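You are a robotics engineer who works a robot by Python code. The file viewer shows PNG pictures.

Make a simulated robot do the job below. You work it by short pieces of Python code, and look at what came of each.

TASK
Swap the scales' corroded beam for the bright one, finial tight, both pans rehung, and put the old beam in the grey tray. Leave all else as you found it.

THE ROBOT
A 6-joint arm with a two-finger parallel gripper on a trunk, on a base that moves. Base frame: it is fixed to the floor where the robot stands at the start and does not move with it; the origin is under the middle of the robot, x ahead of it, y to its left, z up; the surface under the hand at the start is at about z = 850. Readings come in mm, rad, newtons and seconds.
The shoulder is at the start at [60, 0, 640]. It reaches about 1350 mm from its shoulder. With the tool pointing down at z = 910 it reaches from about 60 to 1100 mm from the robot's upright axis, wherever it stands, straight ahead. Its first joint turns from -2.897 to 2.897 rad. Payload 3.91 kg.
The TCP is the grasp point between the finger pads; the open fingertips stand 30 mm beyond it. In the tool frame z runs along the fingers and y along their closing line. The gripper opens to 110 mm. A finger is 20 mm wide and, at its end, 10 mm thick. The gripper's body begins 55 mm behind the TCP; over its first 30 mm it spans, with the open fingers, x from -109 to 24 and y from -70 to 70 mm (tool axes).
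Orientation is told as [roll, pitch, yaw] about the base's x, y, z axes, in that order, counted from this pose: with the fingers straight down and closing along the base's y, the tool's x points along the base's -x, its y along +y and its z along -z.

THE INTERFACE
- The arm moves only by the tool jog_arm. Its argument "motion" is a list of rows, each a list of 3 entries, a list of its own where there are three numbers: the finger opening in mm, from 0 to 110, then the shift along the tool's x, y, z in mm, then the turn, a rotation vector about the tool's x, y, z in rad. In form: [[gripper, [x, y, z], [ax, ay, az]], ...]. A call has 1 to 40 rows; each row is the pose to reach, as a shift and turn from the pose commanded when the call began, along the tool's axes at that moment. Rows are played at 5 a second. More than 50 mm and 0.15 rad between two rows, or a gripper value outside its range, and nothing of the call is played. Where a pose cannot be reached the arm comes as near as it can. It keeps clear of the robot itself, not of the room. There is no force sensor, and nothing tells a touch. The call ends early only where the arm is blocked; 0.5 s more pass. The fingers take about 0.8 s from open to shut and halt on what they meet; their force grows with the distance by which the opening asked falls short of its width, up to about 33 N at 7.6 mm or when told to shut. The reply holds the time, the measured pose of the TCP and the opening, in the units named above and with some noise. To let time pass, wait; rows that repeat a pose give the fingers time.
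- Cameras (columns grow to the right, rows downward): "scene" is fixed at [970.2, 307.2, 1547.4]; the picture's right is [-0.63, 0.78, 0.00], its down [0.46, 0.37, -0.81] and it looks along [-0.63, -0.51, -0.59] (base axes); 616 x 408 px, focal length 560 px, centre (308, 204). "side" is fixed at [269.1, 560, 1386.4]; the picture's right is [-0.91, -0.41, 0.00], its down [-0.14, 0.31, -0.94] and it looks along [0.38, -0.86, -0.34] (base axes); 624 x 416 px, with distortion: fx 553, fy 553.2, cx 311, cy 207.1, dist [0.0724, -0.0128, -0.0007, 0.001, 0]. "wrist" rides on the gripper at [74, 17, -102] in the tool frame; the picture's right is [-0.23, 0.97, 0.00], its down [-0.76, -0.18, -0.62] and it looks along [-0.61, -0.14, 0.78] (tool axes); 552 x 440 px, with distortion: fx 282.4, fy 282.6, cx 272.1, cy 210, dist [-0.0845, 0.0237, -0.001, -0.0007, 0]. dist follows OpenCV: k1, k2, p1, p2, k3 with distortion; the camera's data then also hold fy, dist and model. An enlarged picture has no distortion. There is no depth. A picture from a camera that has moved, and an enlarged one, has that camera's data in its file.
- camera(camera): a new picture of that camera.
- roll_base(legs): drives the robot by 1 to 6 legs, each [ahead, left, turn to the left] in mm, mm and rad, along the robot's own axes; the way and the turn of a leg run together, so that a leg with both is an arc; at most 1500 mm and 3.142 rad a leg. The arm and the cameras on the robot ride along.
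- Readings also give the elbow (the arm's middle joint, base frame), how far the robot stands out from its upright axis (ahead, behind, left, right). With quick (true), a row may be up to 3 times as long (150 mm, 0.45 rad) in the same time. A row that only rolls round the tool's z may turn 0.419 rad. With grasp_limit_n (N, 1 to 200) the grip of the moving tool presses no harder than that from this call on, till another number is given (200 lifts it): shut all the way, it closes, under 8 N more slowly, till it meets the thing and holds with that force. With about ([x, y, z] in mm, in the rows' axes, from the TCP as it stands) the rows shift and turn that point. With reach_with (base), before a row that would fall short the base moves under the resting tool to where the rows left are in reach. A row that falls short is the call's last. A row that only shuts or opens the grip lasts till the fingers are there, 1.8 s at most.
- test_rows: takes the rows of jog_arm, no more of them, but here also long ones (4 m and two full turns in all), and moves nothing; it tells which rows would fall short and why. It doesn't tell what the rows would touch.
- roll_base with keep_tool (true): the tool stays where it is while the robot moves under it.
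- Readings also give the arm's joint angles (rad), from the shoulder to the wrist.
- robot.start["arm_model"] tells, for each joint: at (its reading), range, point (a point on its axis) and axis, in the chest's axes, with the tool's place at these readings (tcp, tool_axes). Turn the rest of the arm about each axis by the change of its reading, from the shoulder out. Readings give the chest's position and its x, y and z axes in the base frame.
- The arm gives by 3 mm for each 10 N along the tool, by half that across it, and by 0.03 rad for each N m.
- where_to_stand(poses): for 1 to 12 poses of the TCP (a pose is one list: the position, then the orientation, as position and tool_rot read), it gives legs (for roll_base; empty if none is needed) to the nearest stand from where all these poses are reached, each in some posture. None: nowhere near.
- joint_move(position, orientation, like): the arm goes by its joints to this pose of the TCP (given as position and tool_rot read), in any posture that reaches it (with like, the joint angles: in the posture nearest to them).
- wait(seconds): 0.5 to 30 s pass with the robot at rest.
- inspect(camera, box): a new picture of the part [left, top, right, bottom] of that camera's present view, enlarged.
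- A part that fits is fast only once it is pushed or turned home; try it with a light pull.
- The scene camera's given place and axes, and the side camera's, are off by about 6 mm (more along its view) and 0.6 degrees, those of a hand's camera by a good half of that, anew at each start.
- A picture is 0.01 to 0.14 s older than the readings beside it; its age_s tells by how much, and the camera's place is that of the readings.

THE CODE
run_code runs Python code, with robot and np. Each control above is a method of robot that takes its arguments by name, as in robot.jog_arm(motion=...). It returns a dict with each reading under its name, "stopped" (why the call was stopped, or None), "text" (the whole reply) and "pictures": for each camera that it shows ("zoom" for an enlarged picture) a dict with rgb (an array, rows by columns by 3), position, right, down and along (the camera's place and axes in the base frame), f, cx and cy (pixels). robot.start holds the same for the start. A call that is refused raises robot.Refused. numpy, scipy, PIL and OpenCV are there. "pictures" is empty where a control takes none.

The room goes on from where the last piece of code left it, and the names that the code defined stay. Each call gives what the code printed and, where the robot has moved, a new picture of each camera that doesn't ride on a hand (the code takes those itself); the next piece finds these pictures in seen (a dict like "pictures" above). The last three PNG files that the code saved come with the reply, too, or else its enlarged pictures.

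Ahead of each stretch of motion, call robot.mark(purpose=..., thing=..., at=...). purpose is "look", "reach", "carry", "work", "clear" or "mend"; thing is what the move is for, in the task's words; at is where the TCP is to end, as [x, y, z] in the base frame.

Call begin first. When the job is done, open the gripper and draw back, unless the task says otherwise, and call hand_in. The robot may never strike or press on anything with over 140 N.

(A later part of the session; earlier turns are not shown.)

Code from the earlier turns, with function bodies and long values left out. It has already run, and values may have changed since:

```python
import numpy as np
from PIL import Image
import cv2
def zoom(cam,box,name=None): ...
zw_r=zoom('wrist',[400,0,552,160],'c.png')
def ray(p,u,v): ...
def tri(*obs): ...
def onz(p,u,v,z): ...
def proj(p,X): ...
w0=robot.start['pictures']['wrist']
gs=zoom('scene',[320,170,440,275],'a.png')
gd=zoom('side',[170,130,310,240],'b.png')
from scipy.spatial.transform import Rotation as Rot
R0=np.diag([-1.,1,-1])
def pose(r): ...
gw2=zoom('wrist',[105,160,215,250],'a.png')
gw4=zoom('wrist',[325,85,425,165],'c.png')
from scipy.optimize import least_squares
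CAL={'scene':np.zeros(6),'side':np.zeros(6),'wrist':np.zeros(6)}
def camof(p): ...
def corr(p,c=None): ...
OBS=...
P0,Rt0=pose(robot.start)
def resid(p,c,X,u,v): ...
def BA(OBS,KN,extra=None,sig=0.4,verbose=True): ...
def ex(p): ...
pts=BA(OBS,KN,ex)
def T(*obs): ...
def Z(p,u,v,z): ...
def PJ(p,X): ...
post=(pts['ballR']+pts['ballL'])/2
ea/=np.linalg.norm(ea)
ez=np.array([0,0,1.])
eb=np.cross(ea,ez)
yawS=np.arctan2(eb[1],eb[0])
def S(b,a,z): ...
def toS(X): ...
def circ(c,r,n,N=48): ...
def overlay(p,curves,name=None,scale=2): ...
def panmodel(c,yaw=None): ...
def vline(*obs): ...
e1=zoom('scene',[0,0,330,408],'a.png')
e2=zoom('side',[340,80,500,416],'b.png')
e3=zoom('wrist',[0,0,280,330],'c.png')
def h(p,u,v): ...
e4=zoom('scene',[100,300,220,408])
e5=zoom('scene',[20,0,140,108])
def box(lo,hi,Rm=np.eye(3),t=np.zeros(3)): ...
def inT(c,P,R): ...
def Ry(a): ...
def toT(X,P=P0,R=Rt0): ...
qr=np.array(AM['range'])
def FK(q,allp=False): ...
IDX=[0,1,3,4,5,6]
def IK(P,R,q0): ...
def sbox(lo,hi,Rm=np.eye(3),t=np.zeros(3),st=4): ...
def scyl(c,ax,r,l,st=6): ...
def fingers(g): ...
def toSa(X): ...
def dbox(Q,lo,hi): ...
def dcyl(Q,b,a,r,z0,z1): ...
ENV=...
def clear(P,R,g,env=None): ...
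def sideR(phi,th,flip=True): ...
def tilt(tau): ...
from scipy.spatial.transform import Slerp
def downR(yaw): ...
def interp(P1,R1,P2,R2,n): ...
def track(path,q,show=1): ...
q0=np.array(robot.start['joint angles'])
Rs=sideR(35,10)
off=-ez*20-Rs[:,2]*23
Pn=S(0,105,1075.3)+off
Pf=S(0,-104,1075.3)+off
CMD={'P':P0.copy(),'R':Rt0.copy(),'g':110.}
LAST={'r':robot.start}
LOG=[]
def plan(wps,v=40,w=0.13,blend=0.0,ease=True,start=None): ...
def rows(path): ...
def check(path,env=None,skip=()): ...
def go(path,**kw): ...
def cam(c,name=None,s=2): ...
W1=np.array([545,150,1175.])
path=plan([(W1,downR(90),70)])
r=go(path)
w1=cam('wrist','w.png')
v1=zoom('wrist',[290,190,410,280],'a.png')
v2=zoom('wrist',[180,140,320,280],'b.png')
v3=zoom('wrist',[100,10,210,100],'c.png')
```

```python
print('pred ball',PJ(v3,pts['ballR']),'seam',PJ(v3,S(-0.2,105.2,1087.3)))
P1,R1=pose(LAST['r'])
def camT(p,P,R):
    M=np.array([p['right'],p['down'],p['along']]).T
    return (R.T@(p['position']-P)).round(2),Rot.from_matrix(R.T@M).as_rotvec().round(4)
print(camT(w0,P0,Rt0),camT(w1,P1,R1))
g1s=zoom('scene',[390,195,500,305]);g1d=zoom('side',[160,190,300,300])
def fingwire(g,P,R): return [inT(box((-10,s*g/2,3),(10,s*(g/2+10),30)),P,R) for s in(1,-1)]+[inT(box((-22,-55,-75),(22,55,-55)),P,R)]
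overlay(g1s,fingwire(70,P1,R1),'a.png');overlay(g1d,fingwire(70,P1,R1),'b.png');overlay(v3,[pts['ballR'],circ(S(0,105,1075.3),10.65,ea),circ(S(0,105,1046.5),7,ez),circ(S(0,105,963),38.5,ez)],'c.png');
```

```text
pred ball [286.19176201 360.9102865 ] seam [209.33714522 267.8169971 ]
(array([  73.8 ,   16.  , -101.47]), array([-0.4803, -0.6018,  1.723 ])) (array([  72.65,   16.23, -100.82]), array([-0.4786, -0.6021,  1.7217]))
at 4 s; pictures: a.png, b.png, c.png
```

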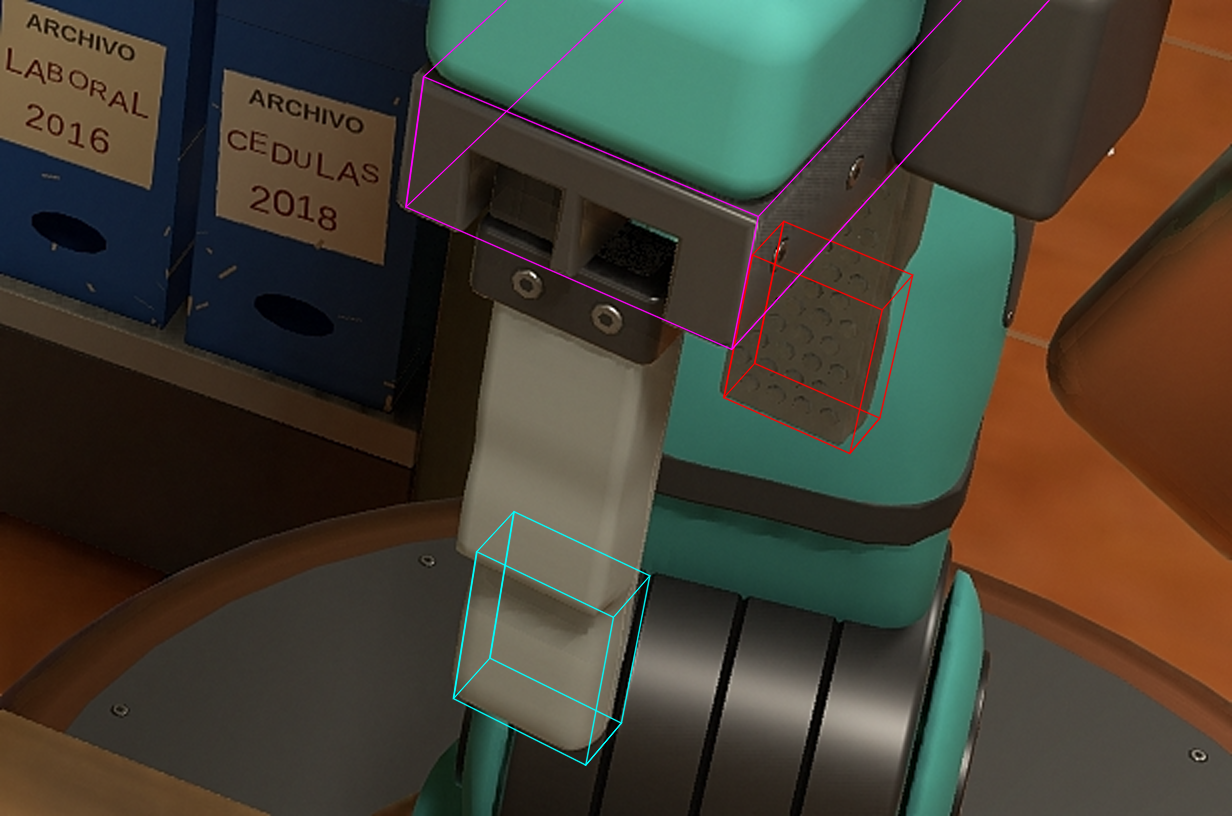

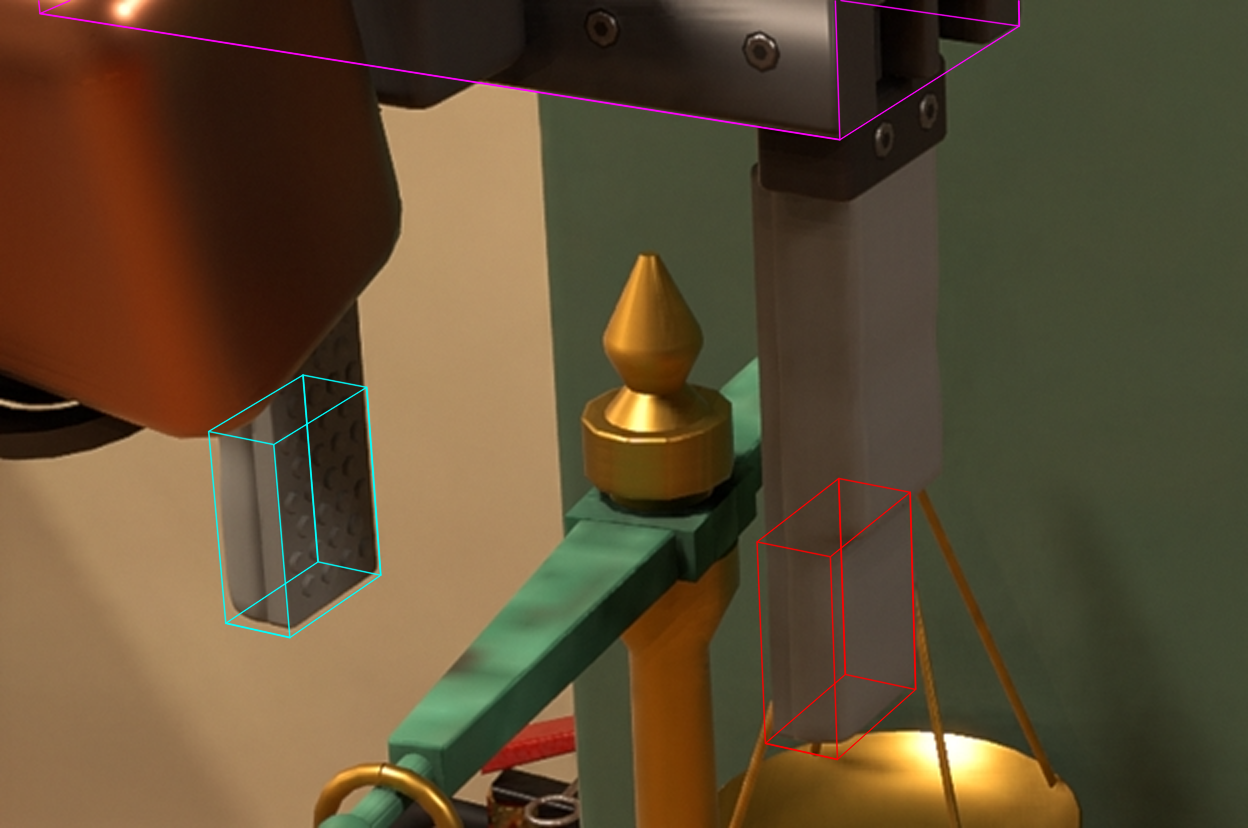

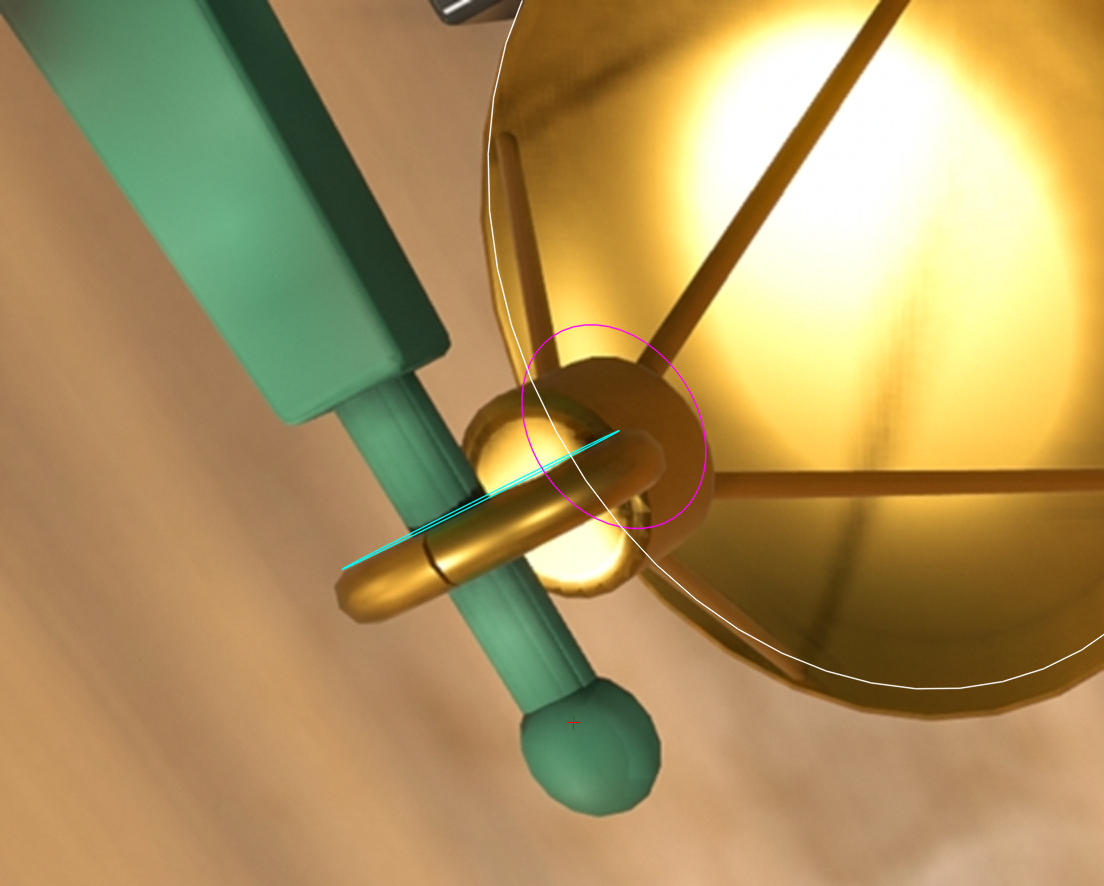

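```python
for p in (w1,v1,v2,v3): print(p['position'],p['right'],p['along'],p['age_s'])
r=robot.camera(camera='wrist');print([k for k in r])
g1s2=zoom('scene',[410,195,490,255],'a.png');g1d2=zoom('side',[215,165,305,225],'b.png');g1w=zoom('wrist',[30,230,530,360],'c.png')
```

```text
[ 527.7   77.4 1276.2] [-0.975   0.2222 -0.0011] [ 0.1393  0.6075 -0.782 ] 0.051
[ 527.7   77.4 1276.2] [-0.975   0.2222 -0.0011] [ 0.1393  0.6075 -0.782 ] 0.051
[ 527.7   77.4 1276.2] [-0.975   0.2222 -0.0011] [ 0.1393  0.6075 -0.782 ] 0.051
[ 527.7   77.4 1276.2] [-0.975   0.2222 -0.0011] [ 0.1393  0.6075 -0.782 ] 0.051
['stopped', 'text', 'taken', 'pictures']
at 4 s; pictures: a.png, b.png, c.png
```

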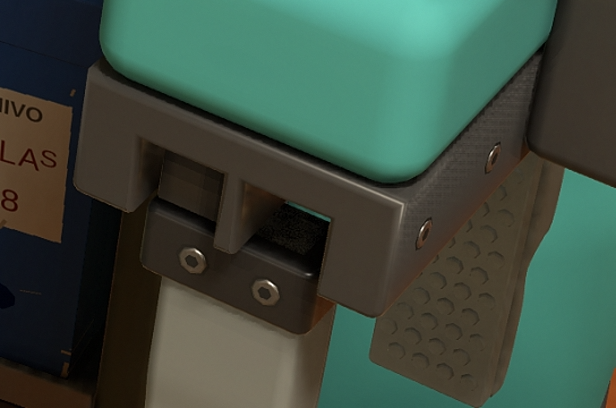

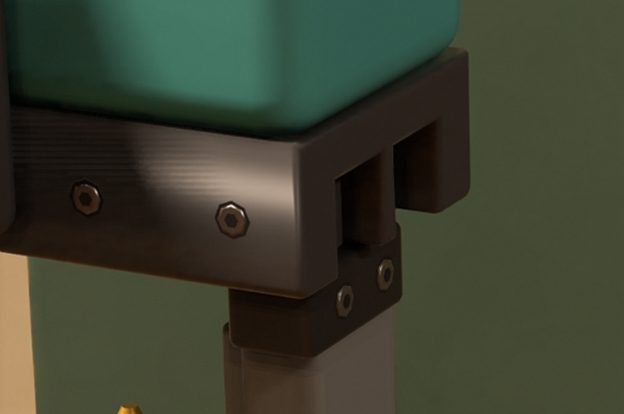

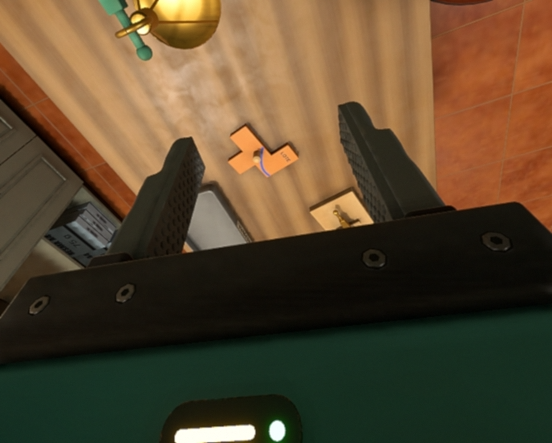

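```python
STOPS=[(w0,P0,Rt0,110.),(w1,P1,R1,70.)]
def camM(p):
    M=np.array([p['right'],p['down'],p['along']],float).T;U,_,Vt=np.linalg.svd(M);return U@Vt
# tool marks: (stop, kind, sx, sy, picture,u,v)
TM=[(0,'r1',-1,1,gs,168,55),(0,'r2',-1,1,gs,238,86),(0,'f',-1,1,gs,362,143),(0,'f',1,1,gs,387,121),
(0,'r2',1,1,gd,286,66),(0,'r1',1,1,gd,323,51),(0,'r1',1,-1,gd,410,17),(0,'f',-1,1,gd,146,133),(0,'f',1,1,gd,181,137),
(1,'f',1,-1,g1s2,192,261),(1,'f',-1,-1,g1s2,266,293),(1,'r2',-1,-1,g1s2,424,234),(1,'r1',-1,-1,g1s2,494,158),
(1,'r1',-1,1,g1d2,86,198),(1,'r2',-1,1,g1d2,232,219),(1,'f',-1,1,g1d2,344,301),(1,'f',1,1,g1d2,385,274),
(1,'r2',1,-1,*h(w1,124,643)),(1,'r1',1,-1,*h(w1,278,627)),(1,'r1',1,1,*h(w1,751,563)),(1,'r2',1,1,*h(w1,971,526)),
(0,'t',1,1,gw4,313,229),(0,'t',-1,1,gw4,308,424),(0,'t',1,-1,gw2,305,62),(0,'t',-1,-1,gw2,383,197),(0,'t',1,-1,gd,426,275),(0,'t',-1,-1,gd,374,267),(0,'t',-1,1,gs,279,365),
(1,'t',1,-1,v2,119,77),(1,'t',-1,-1,v2,163,176)]
OBS['ballR'].append((v3,295,373))
OBS['o1']=[(zw_r,241,79),(v2,284,38)];OBS['o2']=[(zw_r,351,156),(v2,231,153)];OBS['peg']=[(zw_r,397,38),(v2,318,147)]
GP=np.array([22.5,25,44,-64,5.4,15.3,-48.5,9.7,29.3]);TN=np.array([73.5,16.5,-101.5,-0.4795,-0.602,1.7224])
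def mark(G,k,sx,sy,g):
    return {'r1':np.array([sx*G[0],sy*G[1],G[3]]),'r2':np.array([sx*G[0],sy*G[2],G[3]]),'f':np.array([sx*G[4],sy*(g/2+G[5]),G[6]]),'t':np.array([sx*G[7],sy*g/2,G[8]])}[k]
def toolfrom(p,tn=None):
    tn=TN if tn is None else tn
    R=camM(p)@Rot.from_rotvec(tn[3:]).as_matrix().T;return p['position']-R@tn[:3],R
def BA2(verbose=True):
    global GP,TN
    names=list(OBS);cams=['scene','side','wrist']
    x0=np.concatenate([CAL[c] for c in cams]+[GP,TN]+[T(*OBS[n])[0] for n in names])
    def f(x,show=False):
        C={c:x[6*i:6*i+6] for i,c in enumerate(cams)};G=x[18:27];tn=x[27:33];r=[]
        pt={n:x[33+3*i:36+3*i] for i,n in enumerate(names)}
        for n in names:
            s=0.25*(3 if n.startswith(('tab','lo','up','o','peg')) else 1)
            e=[resid(p,C[camof(p)],pt[n],u,v) for p,u,v in OBS[n]];r+=list(np.ravel(e)/s)
            if show: print(n,pt[n].round(1),np.round(e,1).tolist())
        TP=[toolfrom(s[0],tn) for s in STOPS]
        for (w,P,R,g),(P2,R2) in zip(STOPS,TP):
            r+=list((P2-P)/0.5)+list(Rot.from_matrix(R2@R.T).as_rotvec()/0.002)
            if show: print('stop',(P2-P).round(1),Rot.from_matrix(R2@R.T).as_rotvec().round(4))
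        r+=list((tn[:3]-[74,17,-102])/0.4)
        es=[]
        for i,k,sx,sy,p,u,v in TM:
            e=resid(p,C[camof(p)],TP[i][0]+TP[i][1]@mark(G,k,sx,sy,STOPS[i][3]),u,v);es.append(e);r+=list(e/(0.6 if k=='t' else 0.25))
        if show: print(np.round(es,1).tolist())
        r+=[(G[8]-29.5)/0.7,(G[7]-9.7)/0.4]
        for c in cams:
            k=0.6 if c=='wrist' else 1
            r+=list(C[c][:3]/(np.array([4,4,7])*k))+list(C[c][3:]/(0.007*k))
        r+=list(ex(pt))
        return np.array(r)
    s=least_squares(f,x0,x_scale=np.concatenate([[1,1,1,.002,.002,.002]]*3+[np.ones(9),[1,1,1,.002,.002,.002],np.ones(3*len(names))]),loss='soft_l1',f_scale=2)
    x=s.x
    for i,c in enumerate(cams): CAL[c]=x[6*i:6*i+6]
    GP=x[18:27];TN=x[27:33]
    if verbose:
        f(x,True);print(GP.round(1),TN.round(3))
        for c in cams: print(c,CAL[c][:3].round(1),CAL[c][3:].round(4))
    return {n:x[33+3*i:36+3*i] for i,n in enumerate(names)}
pts=BA2()
```

```text
tip [ 629.4   -7.8 1130.2] [[0.0, 0.0], [0.0, -0.0], [0.0, -0.0]]
ballR [ 611.8  110.7 1081.1] [[0.2, -0.1], [-0.2, -0.0], [-0.1, -0.0], [-0.1, -0.1]]
ballL [ 646.9 -125.9 1082.2] [[-0.0, -0.0], [-0.0, 0.0], [-0.0, -0.0]]
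lo_nm [580.  -74.2 876.8] [[-0.1, -0.0], [-0.4, 0.0], [-0.2, -0.2]]
up_np [587.7  22.  887.6] [[-0.1, -0.1], [-0.4, 0.1], [-0.1, -0.2]]
up_nm [597.7 -47.9 889.3] [[0.4, 0.0], [0.2, 0.2]]
lo_fp [678.6  58.5 876.2] [[0.1, 0.0], [0.1, 0.1]]
hub_np [ 615.8    4.3 1085.8] [[0.1, 0.2], [0.1, -0.1], [-0.0, -0.0]]
hub_fp [ 639.     7.6 1086. ] [[-0.2, -0.1], [-0.1, 0.0], [0.1, -0.1]]
hub_npb [ 616.     4.3 1076.6] [[0.0, 0.0], [0.0, 0.0]]
tab_nm [ 395.4 -181.6  853.7] [[0.1, 0.1], [0.1, -0.2]]
tab_fm [921.7 -99.3 854.1] [[0.6, 0.6], [0.2, 0.8]]
o1 [606.5 280.8 850.5] [[0.0, 0.2], [0.3, -0.1]]
o2 [654.6 341.5 854.8] [[-0.0, -0.1], [-0.1, 0.0]]
peg [601.9 337.5 871.8] [[0.0, 0.1], [0.1, -0.0]]
stop [-0.5  0.2  0. ] [-0.0001 -0.0005 -0.0007]
stop [-0.4  0.6 -0.7] [-0.0005 -0.0016  0.0002]
[[-0.1, 0.1], [-0.1, -0.1], [0.1, -0.2], [-0.0, -0.0], [-0.2, 0.1], [0.3, -0.0], [-0.1, -0.1], [0.1, -0.1], [0.1, -0.0], [-0.1, 0.0], [0.1, 0.1], [0.1, 0.1], [-0.1, 0.2], [0.0, 0.0], [-0.0, 0.1], [-0.0, 0.1], [0.0, 0.1], [0.0, 0.1], [-0.1, -0.0], [0.0, 0.0], [0.0, 0.1], [-0.7, 0.2], [-0.6, -0.1], [0.4, -0.2], [0.3, 0.6], [-0.3, -0.3], [-0.2, -0.2], [-0.3, -0.6], [0.7, -0.2], [0.5, -0.7]]
[ 23.4  25.2  45.9 -64.1   5.6  16.2 -48.5   9.8  29.3] [  73.268   15.689 -101.5     -0.48    -0.601    1.722]
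scene [-3.9  2.8 -9.6] [ 0.0011 -0.0019  0.0079]
side [1.7 0.9 5.1] [0.0084 0.0004 0.0014]
wrist [ 0.6 -0.7  5.1] [-0.0001  0.0013  0.    ]
at 4 s; pictures: none, as the robot has not moved
```

```python
def setS():
    global post,ea,eb,yawS
    post=(pts['ballR']+pts['ballL'])/2
    ea=(pts['ballR']-pts['ballL']);ea[2]=0;ea/=np.linalg.norm(ea);eb=np.cross(ea,ez);yawS=np.arctan2(eb[1],eb[0])
    print('post',post.round(1),'yaw',np.degrees(yawS).round(2))
setS()
def panenv(b,a,zc):
    def f(Q):
        r=np.hypot(Q[:,0]-b,Q[:,1]-a);dz=Q[:,2]-zc
        cone=np.maximum.reduce([(r-(6+(-29-dz)*0.38))*0.93,dz+29,-112-dz])
        ring=np.hypot(np.hypot(Q[:,0]-b,dz)-10.65,Q[:,1]-a)-1.65
        return np.minimum.reduce([dcyl(Q,b,a,39,zc-125,zc-111),cone,dcyl(Q,b,a,7,zc-29,zc-11.8),ring])
    return f
ENV['panN']=panenv(0,105,1075);ENV['panF']=panenv(0,-104,1075.7)
Rs=sideR(35,10);OFF=-ez*21.3-Rs[:,2]*23
ringN=S(0,105.5,1074.9)
pre=ringN+OFF-Rs[:,2]*32
path=plan([(pre-Rs[:,2]*30+ez*8,Rs,34),(pre,Rs,30)],v=35,blend=1.0);check(path)
print(robot.test_rows(motion=rows(path))['text'])
robot.mark(purpose='reach',thing='near pan',at=(ringN+OFF).round(0).tolist())
r=go(path)
w2=cam('wrist','w.png')
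```

```text
post [ 629.4   -7.6 1081.7] yaw 8.43
rows 16 joint margin 0.27 max dq 0.12 q end [-0.58 -0.33  0.    2.2  -1.55  1.02 -1.33] clear [('fing-panN', 16.0), ('fing-beam', 16.2), ('copper-panN', 62.6), ('fing-post', 90.6), ('rail-beam', 92.9)]
every row is in reach
t 8.3 stopped None pos [563.3, 120.8, 1063.6] err [-2.2 -0.2  0.4] [ 0.0007 -0.0001  0.    ] gap 30.3 q [-0.581, -0.337, 0.0, 2.203, -1.546, 1.021, -1.328]
at 8 s; pictures: scene, side, w.png
```

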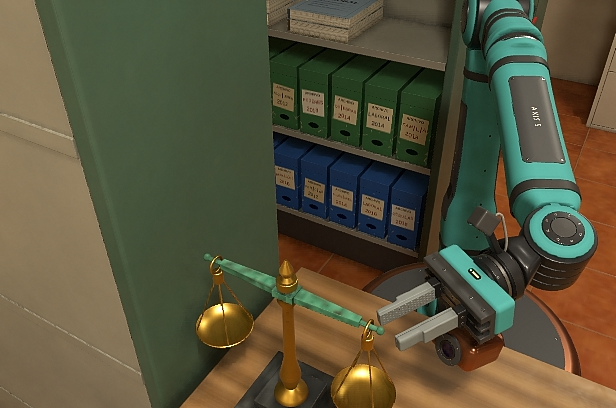

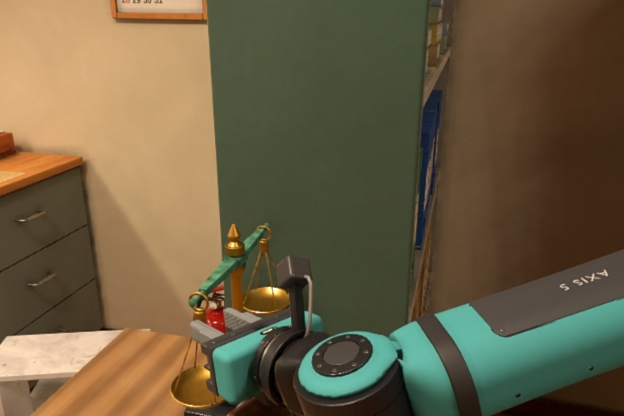

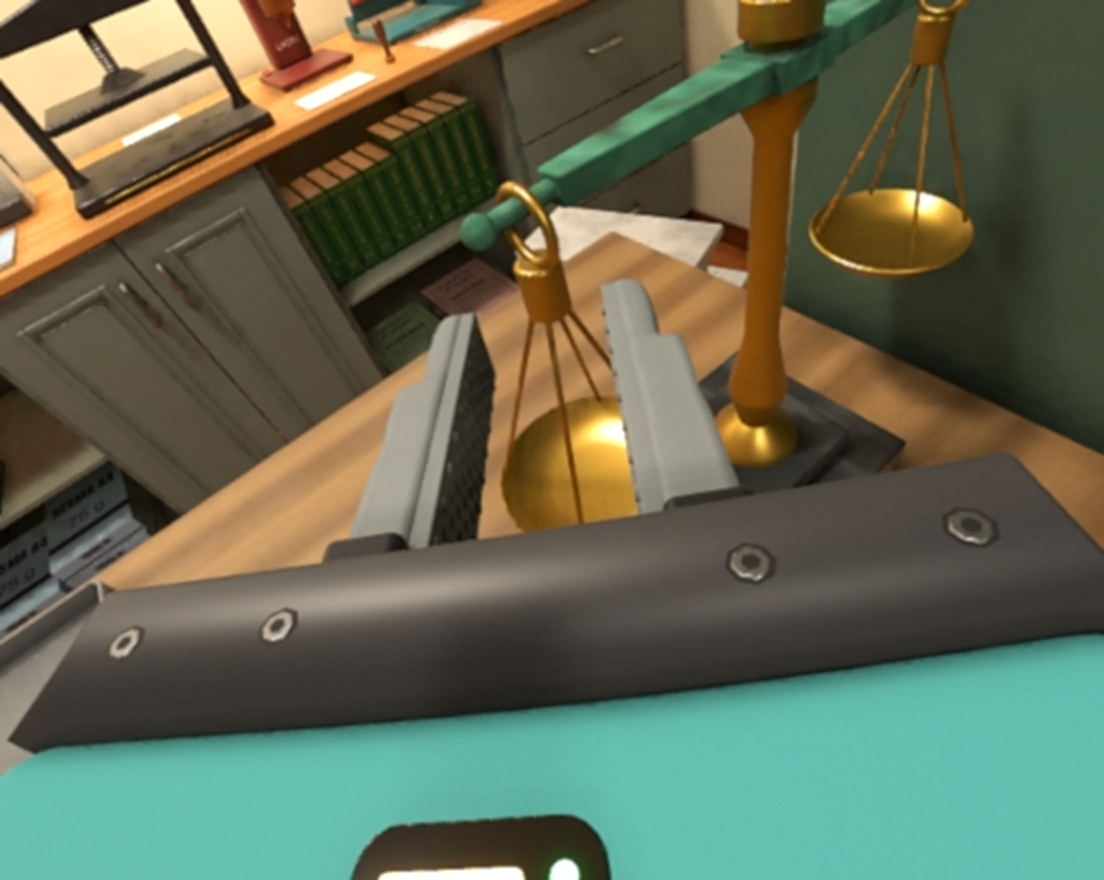

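```python
P2,R2=pose(LAST['r']);STOPS.append((w2,P2,R2,30.))
print(toolfrom(w2)[0]-CMD['P'])
u1=zoom('wrist',[220,80,330,180],'a.png');u2=zoom('wrist',[340,0,500,150],'b.png');u3=zoom('scene',[400,240,520,350],'c.png')
print('ball',PJ(u1,pts['ballR']),'hub_np',PJ(u2,pts['hub_np']),PJ(u2,pts['hub_npb']))
Pt,Rt=toolfrom(w2)
for k in('r1','r2','f','t'):
    for sx in(1,-1):
        for sy in (1,-1): print(k,sx,sy,PJ(u3,Pt+Rt@mark(GP,k,sx,sy,30)).round())
```

```text
[-1.10528097  0.48441903  2.12542033]
ball [121.9494361  166.78950407] hub_np [192.70138722 106.99639926] [187.44125712 153.58672072]
r1 1 1 [248. 108.]
r1 1 -1 [348. 212.]
r1 -1 1 [249. 204.]
r1 -1 -1 [345. 308.]
r2 1 1 [210.  69.]
r2 1 -1 [392. 258.]
r2 -1 1 [213. 165.]
r2 -1 -1 [387. 355.]
f 1 1 [197. 154.]
f 1 -1 [316. 285.]
f -1 1 [198. 177.]
f -1 -1 [316. 308.]
t 1 1 [ 14. 284.]
t 1 -1 [ 65. 352.]
t -1 1 [ 19. 323.]
t -1 -1 [ 70. 391.]
at 8 s; pictures: a.png, b.png, c.png
```

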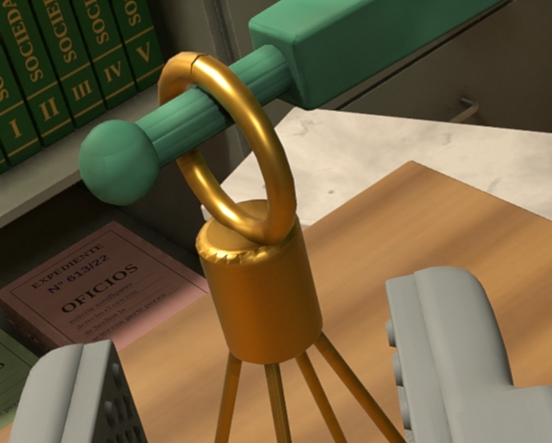

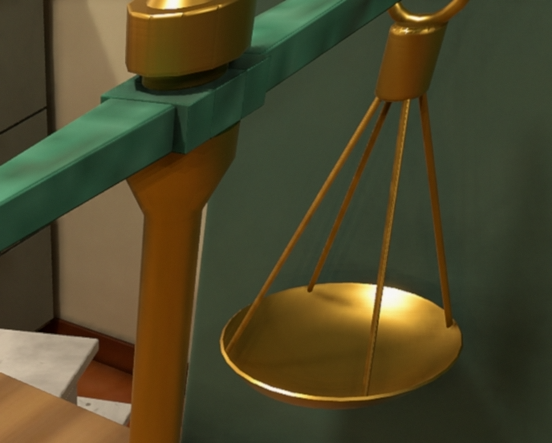

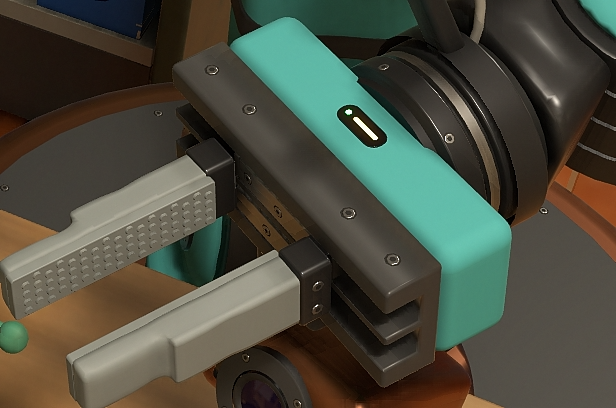

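```python
def key(p): return tuple(np.round(p['position'],1))
TC=np.concatenate([TN[:3]+Rot.from_rotvec(TN[3:]).apply(CAL['wrist'][:3]),(Rot.from_rotvec(TN[3:])*Rot.from_rotvec(CAL['wrist'][3:])).as_rotvec()])
SP={}
def wcam(p,P,R,tc):
    q=dict(p);q['position']=P+R@tc[:3];q['right'],q['down'],q['along']=(R@Rot.from_rotvec(tc[3:]).as_matrix()).T;return q
def fixcam(p,c):
    M=camM(p);q=dict(p);q['position']=np.array(p['position'])+M@c[:3];q['right'],q['down'],q['along']=(M@Rot.from_rotvec(c[3:]).as_matrix()).T;return q
def corr(p,c=None):
    if camof(p)!='wrist': return fixcam(p,CAL[camof(p)])
    P,R=SP.get(key(p)) or toolfrom(p);return wcam(p,P,R,TC)
def BA3(verbose=True):
    global GP,TN,TC
    names=list(OBS);ns=len(STOPS);ks={key(s[0]):i for i,s in enumerate(STOPS)}
    x0=np.concatenate([CAL['scene'],CAL['side'],TC,GP,TN,np.zeros(6*ns)]+[T(*OBS[n])[0] for n in names]);o=33+6*ns
    def f(x,show=False):
        C={'scene':x[:6],'side':x[6:12]};tc=x[12:18];G=x[18:27];tn=x[27:33];r=[]
        D=x[33:o].reshape(ns,6);TP=[(s[1]+d[:3],Rot.from_rotvec(d[3:]).as_matrix()@s[2]) for s,d in zip(STOPS,D)]
        pt={n:x[o+3*i:o+3+3*i] for i,n in enumerate(names)};cache={}
        def res(p,X,u,v):
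            if id(p) not in cache: cache[id(p)]=fixcam(p,C[camof(p)]) if camof(p)!='wrist' else wcam(p,*TP[ks[key(p)]],tc)
            q=cache[id(p)];return (proj(q,X)-[u,v])/p['f']*np.linalg.norm(X-q['position'])
        for n in names:
            s=0.2*(4 if n.startswith(('tab','lo','up','o','peg')) else 1)
            e=[res(p,pt[n],u,v) for p,u,v in OBS[n]];r+=list(np.ravel(e)/s)
            if show: print(n,pt[n].round(1),np.abs(e).max().round(1))
        for s,d,(P,R) in zip(STOPS,D,TP):
            Pc,Rc=toolfrom(s[0],tn)
            r+=list(d[:3]/0.5)+list(d[3:]/0.0015)+list((Pc-P)/0.6)+list(Rot.from_matrix(Rc@R.T).as_rotvec()/0.0015)
            if show: print('stop',d[:3].round(1),d[3:].round(4),'camread',(P-Pc).round(1))
        r+=list((tn[:3]-[74,17,-102])/0.3)+list((tc[:3]-tn[:3])/3.5)+list((tc[3:]-tn[3:])/0.005)
        es=[]
        for i,k,sx,sy,p,u,v in TM:
            e=res(p,TP[i][0]+TP[i][1]@mark(G,k,sx,sy,STOPS[i][3]),u,v);es.append(e);r+=list(e/(0.6 if k=='t' else 0.2))
        if show: print(np.abs(es).max(1).round(1).tolist())
        r+=[(G[8]-29.5)/0.7,(G[7]-9.7)/0.4]
        for c in C: r+=list(C[c][:3]/np.array([4,4,8]))+list(C[c][3:]/0.007)
        r+=list(ex(pt));f.TP=TP
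        return np.array(r)
    sc=[1,1,1,.002,.002,.002]
    s=least_squares(f,x0,x_scale=np.concatenate([sc*3,np.ones(9),sc*(1+ns),np.ones(3*len(names))]),loss='soft_l1',f_scale=2,max_nfev=25)
    x=s.x;CAL['scene']=x[:6];CAL['side']=x[6:12];TC=x[12:18];GP=x[18:27];TN=x[27:33]
    f(x,verbose)
    for st,tp in zip(STOPS,f.TP): SP[key(st[0])]=tp
    if verbose: print(GP.round(1),TN.round(3),TC.round(3),CAL['scene'].round(3),CAL['side'].round(3))
    return {n:x[o+3*i:o+3+3*i] for i,n in enumerate(names)}
OBS['ballR'].append((u1,119.5,162));OBS['hub_np'].append((u2,190,104));OBS['hub_npb'].append((u2,185,153));OBS['hub_fp'].append((u2,102,95));OBS['tab_fm'].append((u1,412,160))
TM+=[(2,'r2',1,1,u3,212,70),(2,'r1',1,1,u3,249,109),(2,'r1',1,-1,u3,349,213),(2,'r2',1,-1,u3,392,259),(2,'f',1,-1,u3,318,287),(2,'f',-1,-1,u3,317,309),(2,'t',1,1,u1,386,279),(2,'t',1,-1,u1,112,340)]
pts=BA3();setS()
for nm,o in dict(near=[h(e1,533,10),h(e1,557,530),h(e2,738,45),h(e2,695,715)],
   far_side_w0=[h(e2,240,200),h(e2,257,645),h(e3,556,535),h(e3,469,745)],
   far_side_w2=[h(e2,240,200),h(e2,257,645),(u2,209,205),(u2,186,380)],
   far_w0_w2=[h(e3,556,535),h(e3,469,745),(u2,209,205),(u2,186,380)],
   far_crease=[(e5,205,20),(e5,315,400),(e4,222,20),(e4,315,380),h(e2,240,200),h(e2,257,645)]).items():
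    x=vline(*o);print(nm,x.round(1),toS([*x,0]))
def panw(c,Rm=np.eye(3)):
    c=np.array(c);n=Rm@ea;u=Rm@ez
    return [circ(c,10.65,n),circ(c-u*11.8,7,u),circ(c-u*28.8,7,u),circ(c-u*112,38.5,u)]
overlay(u1,panw(S(0,105.5,1074.9)),'a.png');overlay(u2,panw(S(0,-104.3,1075.7)),'b.png');
```

```text
tip [ 629.9   -8.  1129.3] 0.0
ballR [ 612.2  110.3 1080.5] 0.1
ballL [ 647.6 -126.3 1080.8] 0.0
lo_nm [580.4 -74.6 875.3] 0.3
up_np [588.1  21.8 886.6] 0.4
up_nm [598.  -48.  888.2] 0.5
lo_fp [678.9  58.3 875.2] 0.1
hub_np [ 616.3    4.1 1085.1] 0.3
hub_fp [ 639.5    7.4 1085. ] 0.2
hub_npb [ 616.6    4.  1075.6] 0.1
tab_nm [ 396.1 -183.2  851.6] 0.1
tab_fm [922.4 -99.9 851.6] 0.7
o1 [605.  275.8 858.7] 0.3
o2 [651.5 334.  864.6] 0.1
peg [600.4 330.8 880.3] 0.1
stop [ 0.1  0.  -0.3] [ 0.0007 -0.0007  0.0001] camread [-0.1  0.4 -0. ]
stop [ 0.1  0.2 -0.4] [-0.0001  0.0001  0.0004] camread [-0.2 -1.   0.5]
stop [0.5 0.5 0.7] [ 0.0003 -0.0007 -0.0004] camread [-0.9 -0.7 -0.3]
[0.1, 0.2, 0.2, 0.1, 0.2, 0.3, 0.1, 0.1, 0.1, 0.1, 0.0, 0.1, 0.1, 0.0, 0.1, 0.0, 0.1, 0.1, 0.2, 0.0, 0.1, 0.5, 0.3, 0.4, 0.8, 0.4, 0.4, 0.5, 0.7, 0.6, 0.1, 0.1, 0.1, 0.3, 0.3, 0.0, 1.0, 0.8]
[ 23.3  25.2  45.7 -63.5   5.6  16.2 -48.    9.8  29.7] [  73.851   16.53  -101.759   -0.478   -0.602    1.723] [ 70.227  15.714 -96.517  -0.479  -0.6     1.723] [-2.734e+00  3.020e+00 -8.465e+00 -0.000e+00 -5.000e-03  5.000e-03] [ 1.356e+00 -7.780e-01  6.967e+00  5.000e-03  0.000e+00  0.000e+00]
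post [ 629.9   -8.  1080.7] yaw 8.51
near [ 442.5 -196.5] [-213.3 -158.8    0. ]
far_side_w0 [ 737.2 -142.2] [  86.3 -148.6    0. ]
far_side_w2 [ 727.6 -127.8] [  78.9 -133.     0. ]
far_w0_w2 [ 753.2 -156.5] [ 100.  -165.1    0. ]
far_crease [ 743.1 -150.8] [  90.8 -158.     0. ]
at 8 s; pictures: a.png, b.png
```

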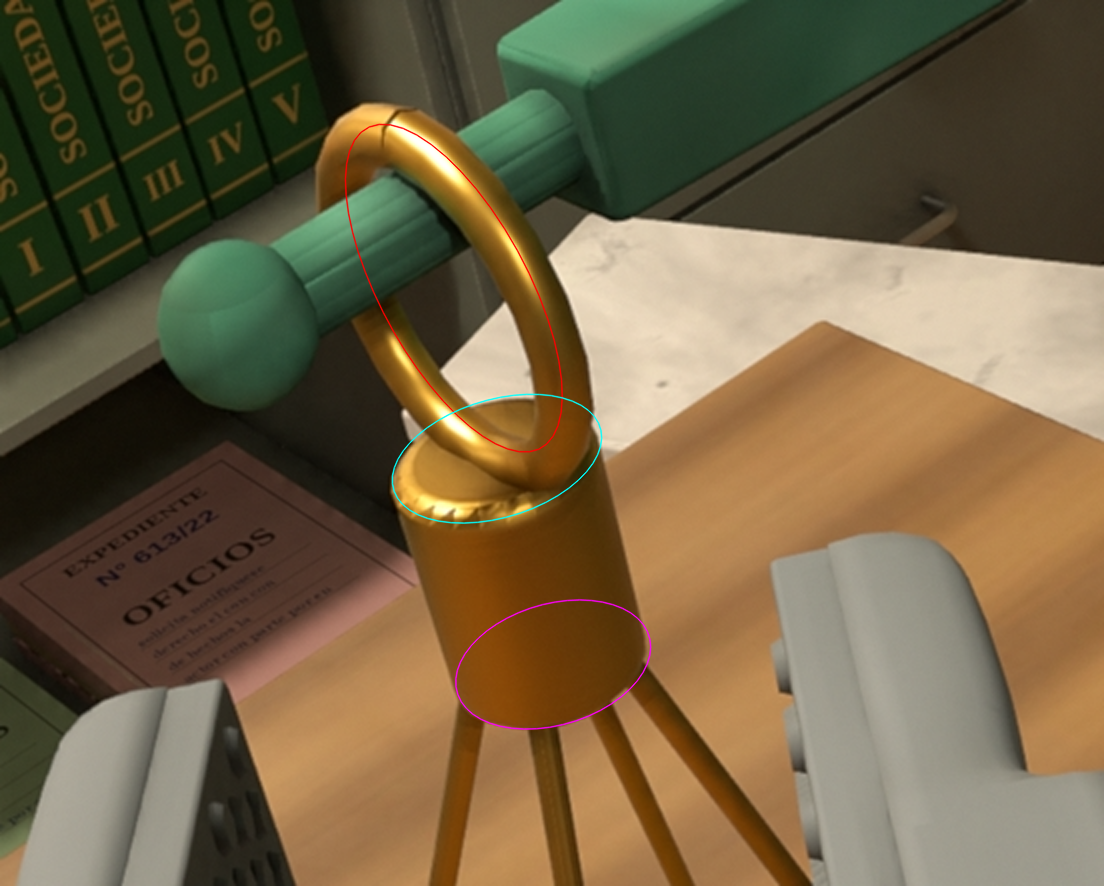

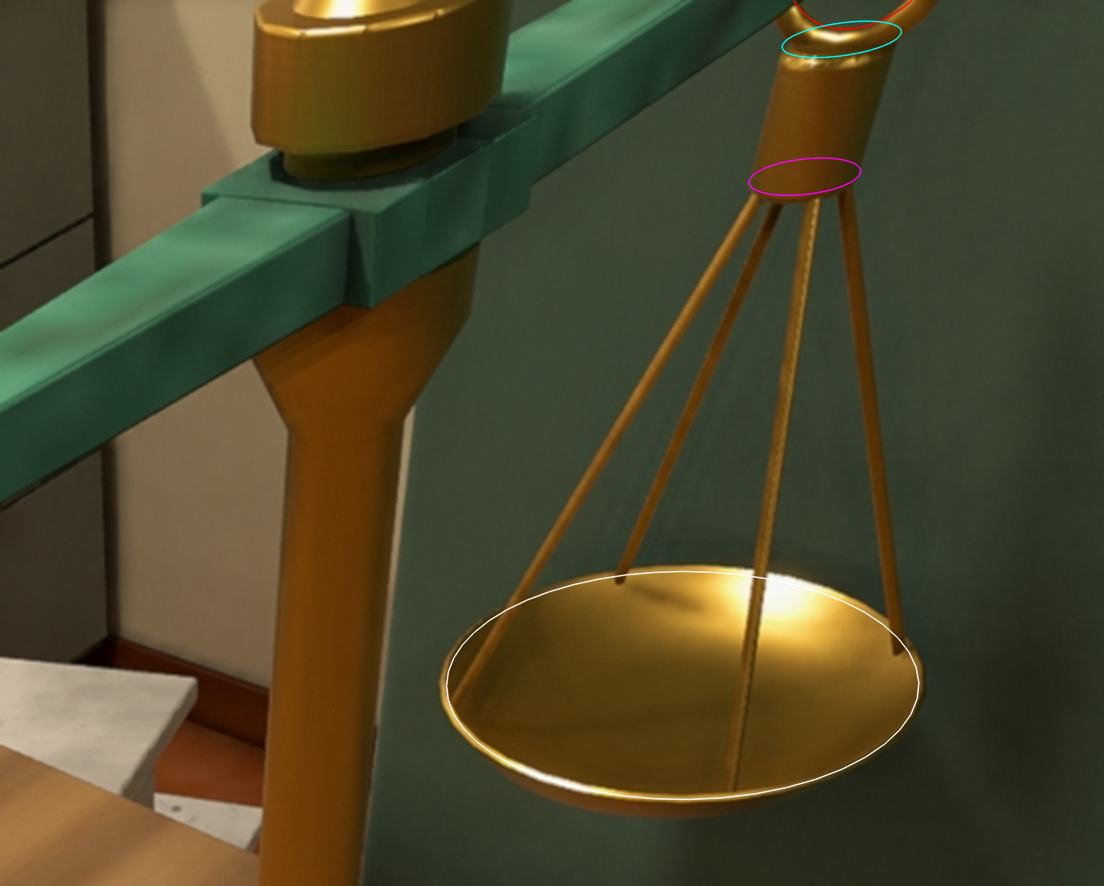

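```python
WALL=-154;TZ=851.5
def sync(p):
    P,R=SP.get(key(p)) or toolfrom(p)
    print('sync shift',(P-CMD['P']).round(1));CMD['P']=P.copy()
sync(w2)
ZB=1080.7;ZR=1074.1
ENV['beam']=lambda Q:np.minimum.reduce([dbox(Q,(-9,-50,ZB-4.5),(9,50,ZB+4.5)),dbox(Q,(-6.5,-95,ZB-4.3),(6.5,95,ZB+4.3)),np.where(np.abs(Q[:,1])<119,np.hypot(Q[:,0],Q[:,2]-ZB)-2.8,99),np.linalg.norm(Q-[0,119.6,ZB],axis=1)-4.7,np.linalg.norm(Q-[0,-119.6,ZB],axis=1)-4.7])
Rs=sideR(35,10);OFF=-ez*20.6-Rs[:,2]*22.5
ringN=S(0,105.5,ZR)
G=ringN+OFF
path=plan([(G,Rs,27)],v=14)+[(G,Rs,0)];check(path[:-1])
r=go(path,grasp_limit_n=25)
w3=cam('wrist');u4=zoom('wrist',[220,80,340,190],'a.png');u5=zoom('scene',[335,300,425,370],'b.png')
```

```text
sync shift [-1.6  0.3  1.1]
rows 4 joint margin 0.37 max dq 0.02 q end [-0.51 -0.3   0.    2.18 -1.58  0.95 -1.31] clear [('fing-panN', 5.6), ('fing-beam', 10.5), ('copper-panN', 32.7), ('rail-beam', 60.2), ('rail-panN', 63.6)]
t 10.2 stopped None pos [595.7, 106.5, 1058.8] err [1.2 0.2 1.4] [-0.0008  0.0007 -0.0021] gap 14.4 q [-0.506, -0.3, 0.0, 2.185, -1.58, 0.949, -1.309]
at 10 s; pictures: scene, side, a.png, b.png
```

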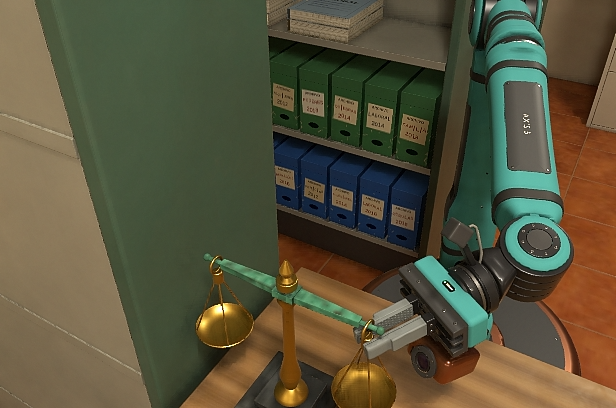

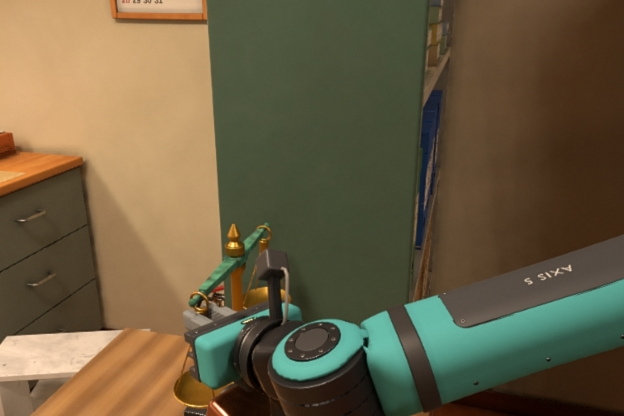

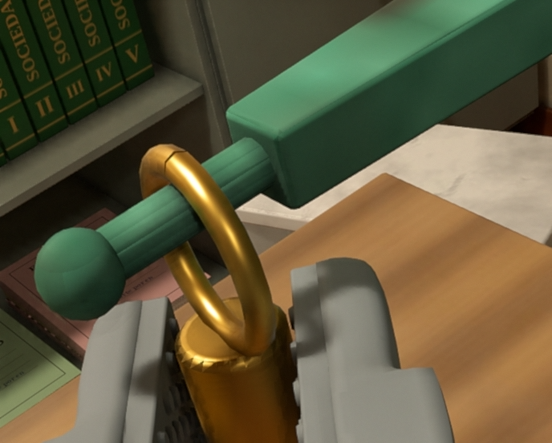

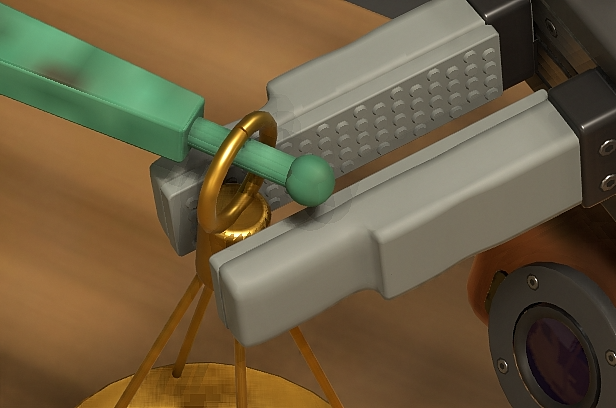

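```python
def panw(c,Rm=np.eye(3)):
    c=np.array(c);n=Rm@ea;u=Rm@ez
    return [circ(c,11.1,n),circ(c-u*11.2,7,u),circ(c-u*28.2,7,u),circ(c-u*111.4,39.5,u)]
def addstop(w,g=None):
    P,R=pose(LAST['r']);STOPS.append((w,P,R,LAST['r']['finger_gap'] if g is None else g));return len(STOPS)-1
addstop(w3)
OBS['ballR'].append((u4,80,273));OBS['tab_fm'].append((u4,386,172));OBS['ballR'].append((u5,310,180))
pts=BA3(False);setS();print('true-cmd',SP[key(w3)][0]-CMD['P'])
Pt,Rt=SP[key(w3)]
overlay(u4,panw(ringN)+[pts['ballR']],'a.png');overlay(u5,panw(ringN)+fingwire(14.4,Pt,Rt),'b.png');
```

```text
post [ 630.    -7.8 1080.9] yaw 8.49
true-cmd [ 0.98780975 -0.71846509  1.04067804]
at 10 s; pictures: a.png, b.png
```

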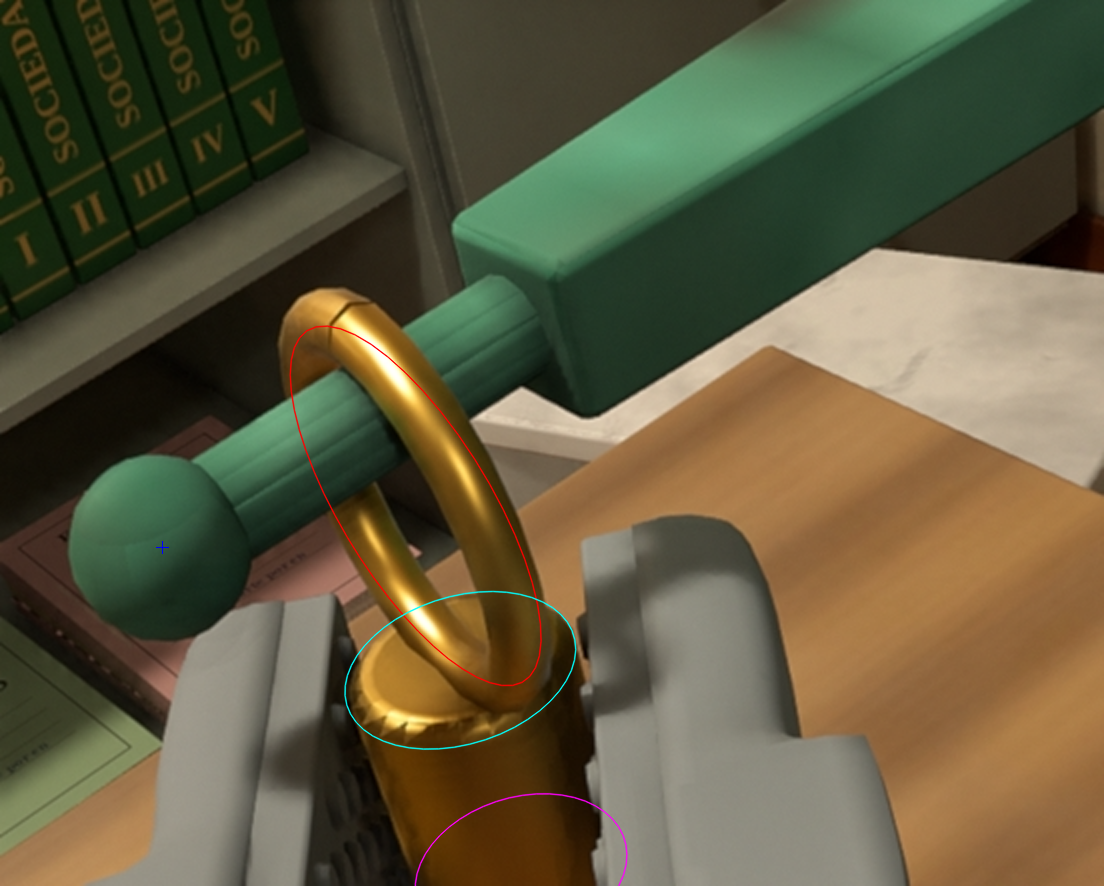

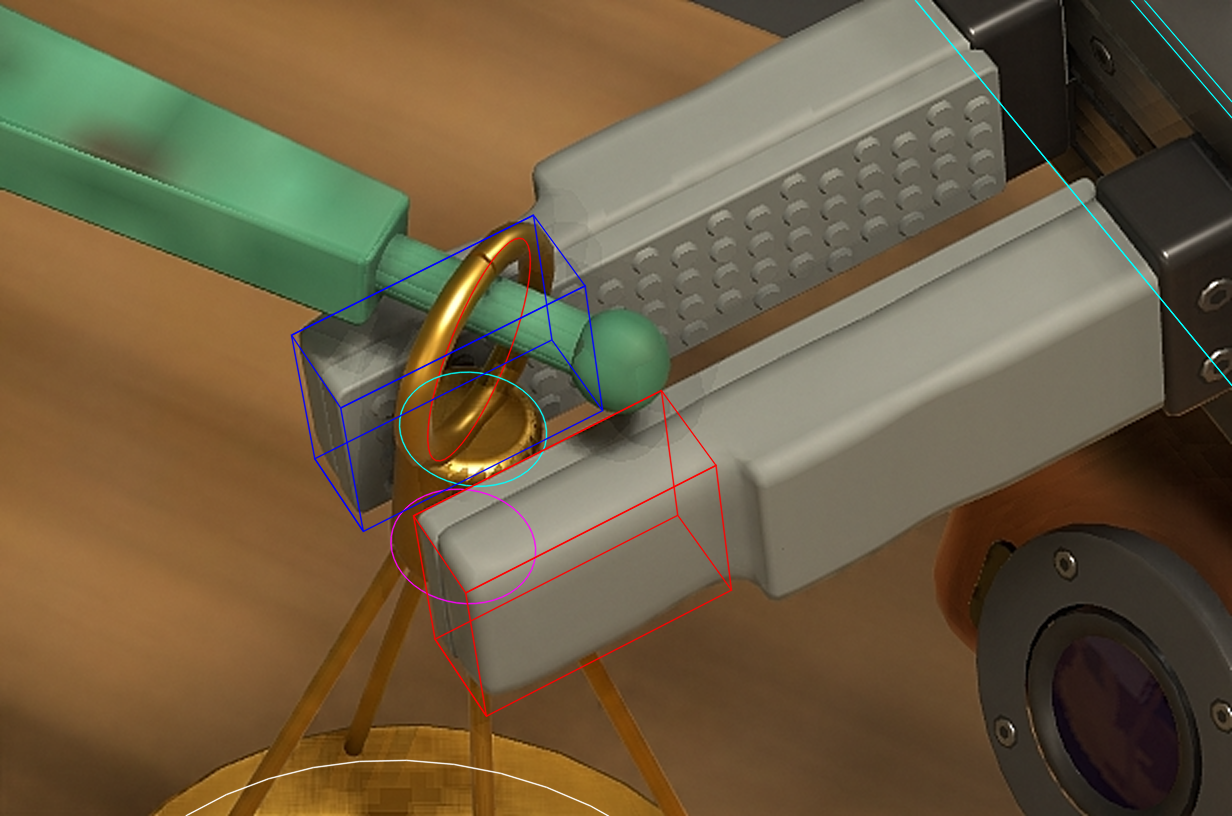

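```python
sync(w3);OFFN=CMD['P']-ringN
spot1=S(0,188,0)
up=CMD['P']+ez*5.3
p1=plan([(up,Rs,0)],v=3.0,ease=False)
p2=plan([(up+ea*27,Rs,0)],v=7,start=(up,Rs,0),ease=False)
end=spot1+ez*996+OFFN
p3=plan([(up+ea*50-ez*4,Rs,0),(end+ez*25,Rs,0),(end,Rs,0)],v=22,blend=0.8,start=(up+ea*27,Rs,0))
path=p1+p2+p3
env={k:v for k,v in ENV.items() if k!='panN'}
check([(P,R,14.4) for P,R,g in path],env)
robot.mark(purpose='carry',thing='near pan',at=(end-ez*18).round(0).tolist())
r=go(path)
w4=cam('wrist','w.png')
```

```text
sync shift [ 1.  -0.7  1. ]
rows 13 joint margin 0.32 max dq 0.04 q end [-0.68 -0.19  0.    2.24 -1.61  1.11 -1.12] clear [('fing-beam', 4.3), ('copper-table', 36.3), ('rail-beam', 59.6), ('fing-post', 72.2), ('copper-beam', 78.6)]
t 13.3 stopped None pos [582.6, 186.3, 978.5] err [-0.8 -1.  -1.8] [-0.0014  0.0032 -0.001 ] gap 13.9 q [-0.682, -0.19, 0.0, 2.248, -1.611, 1.115, -1.115]
at 13 s; pictures: scene, side, w.png
```

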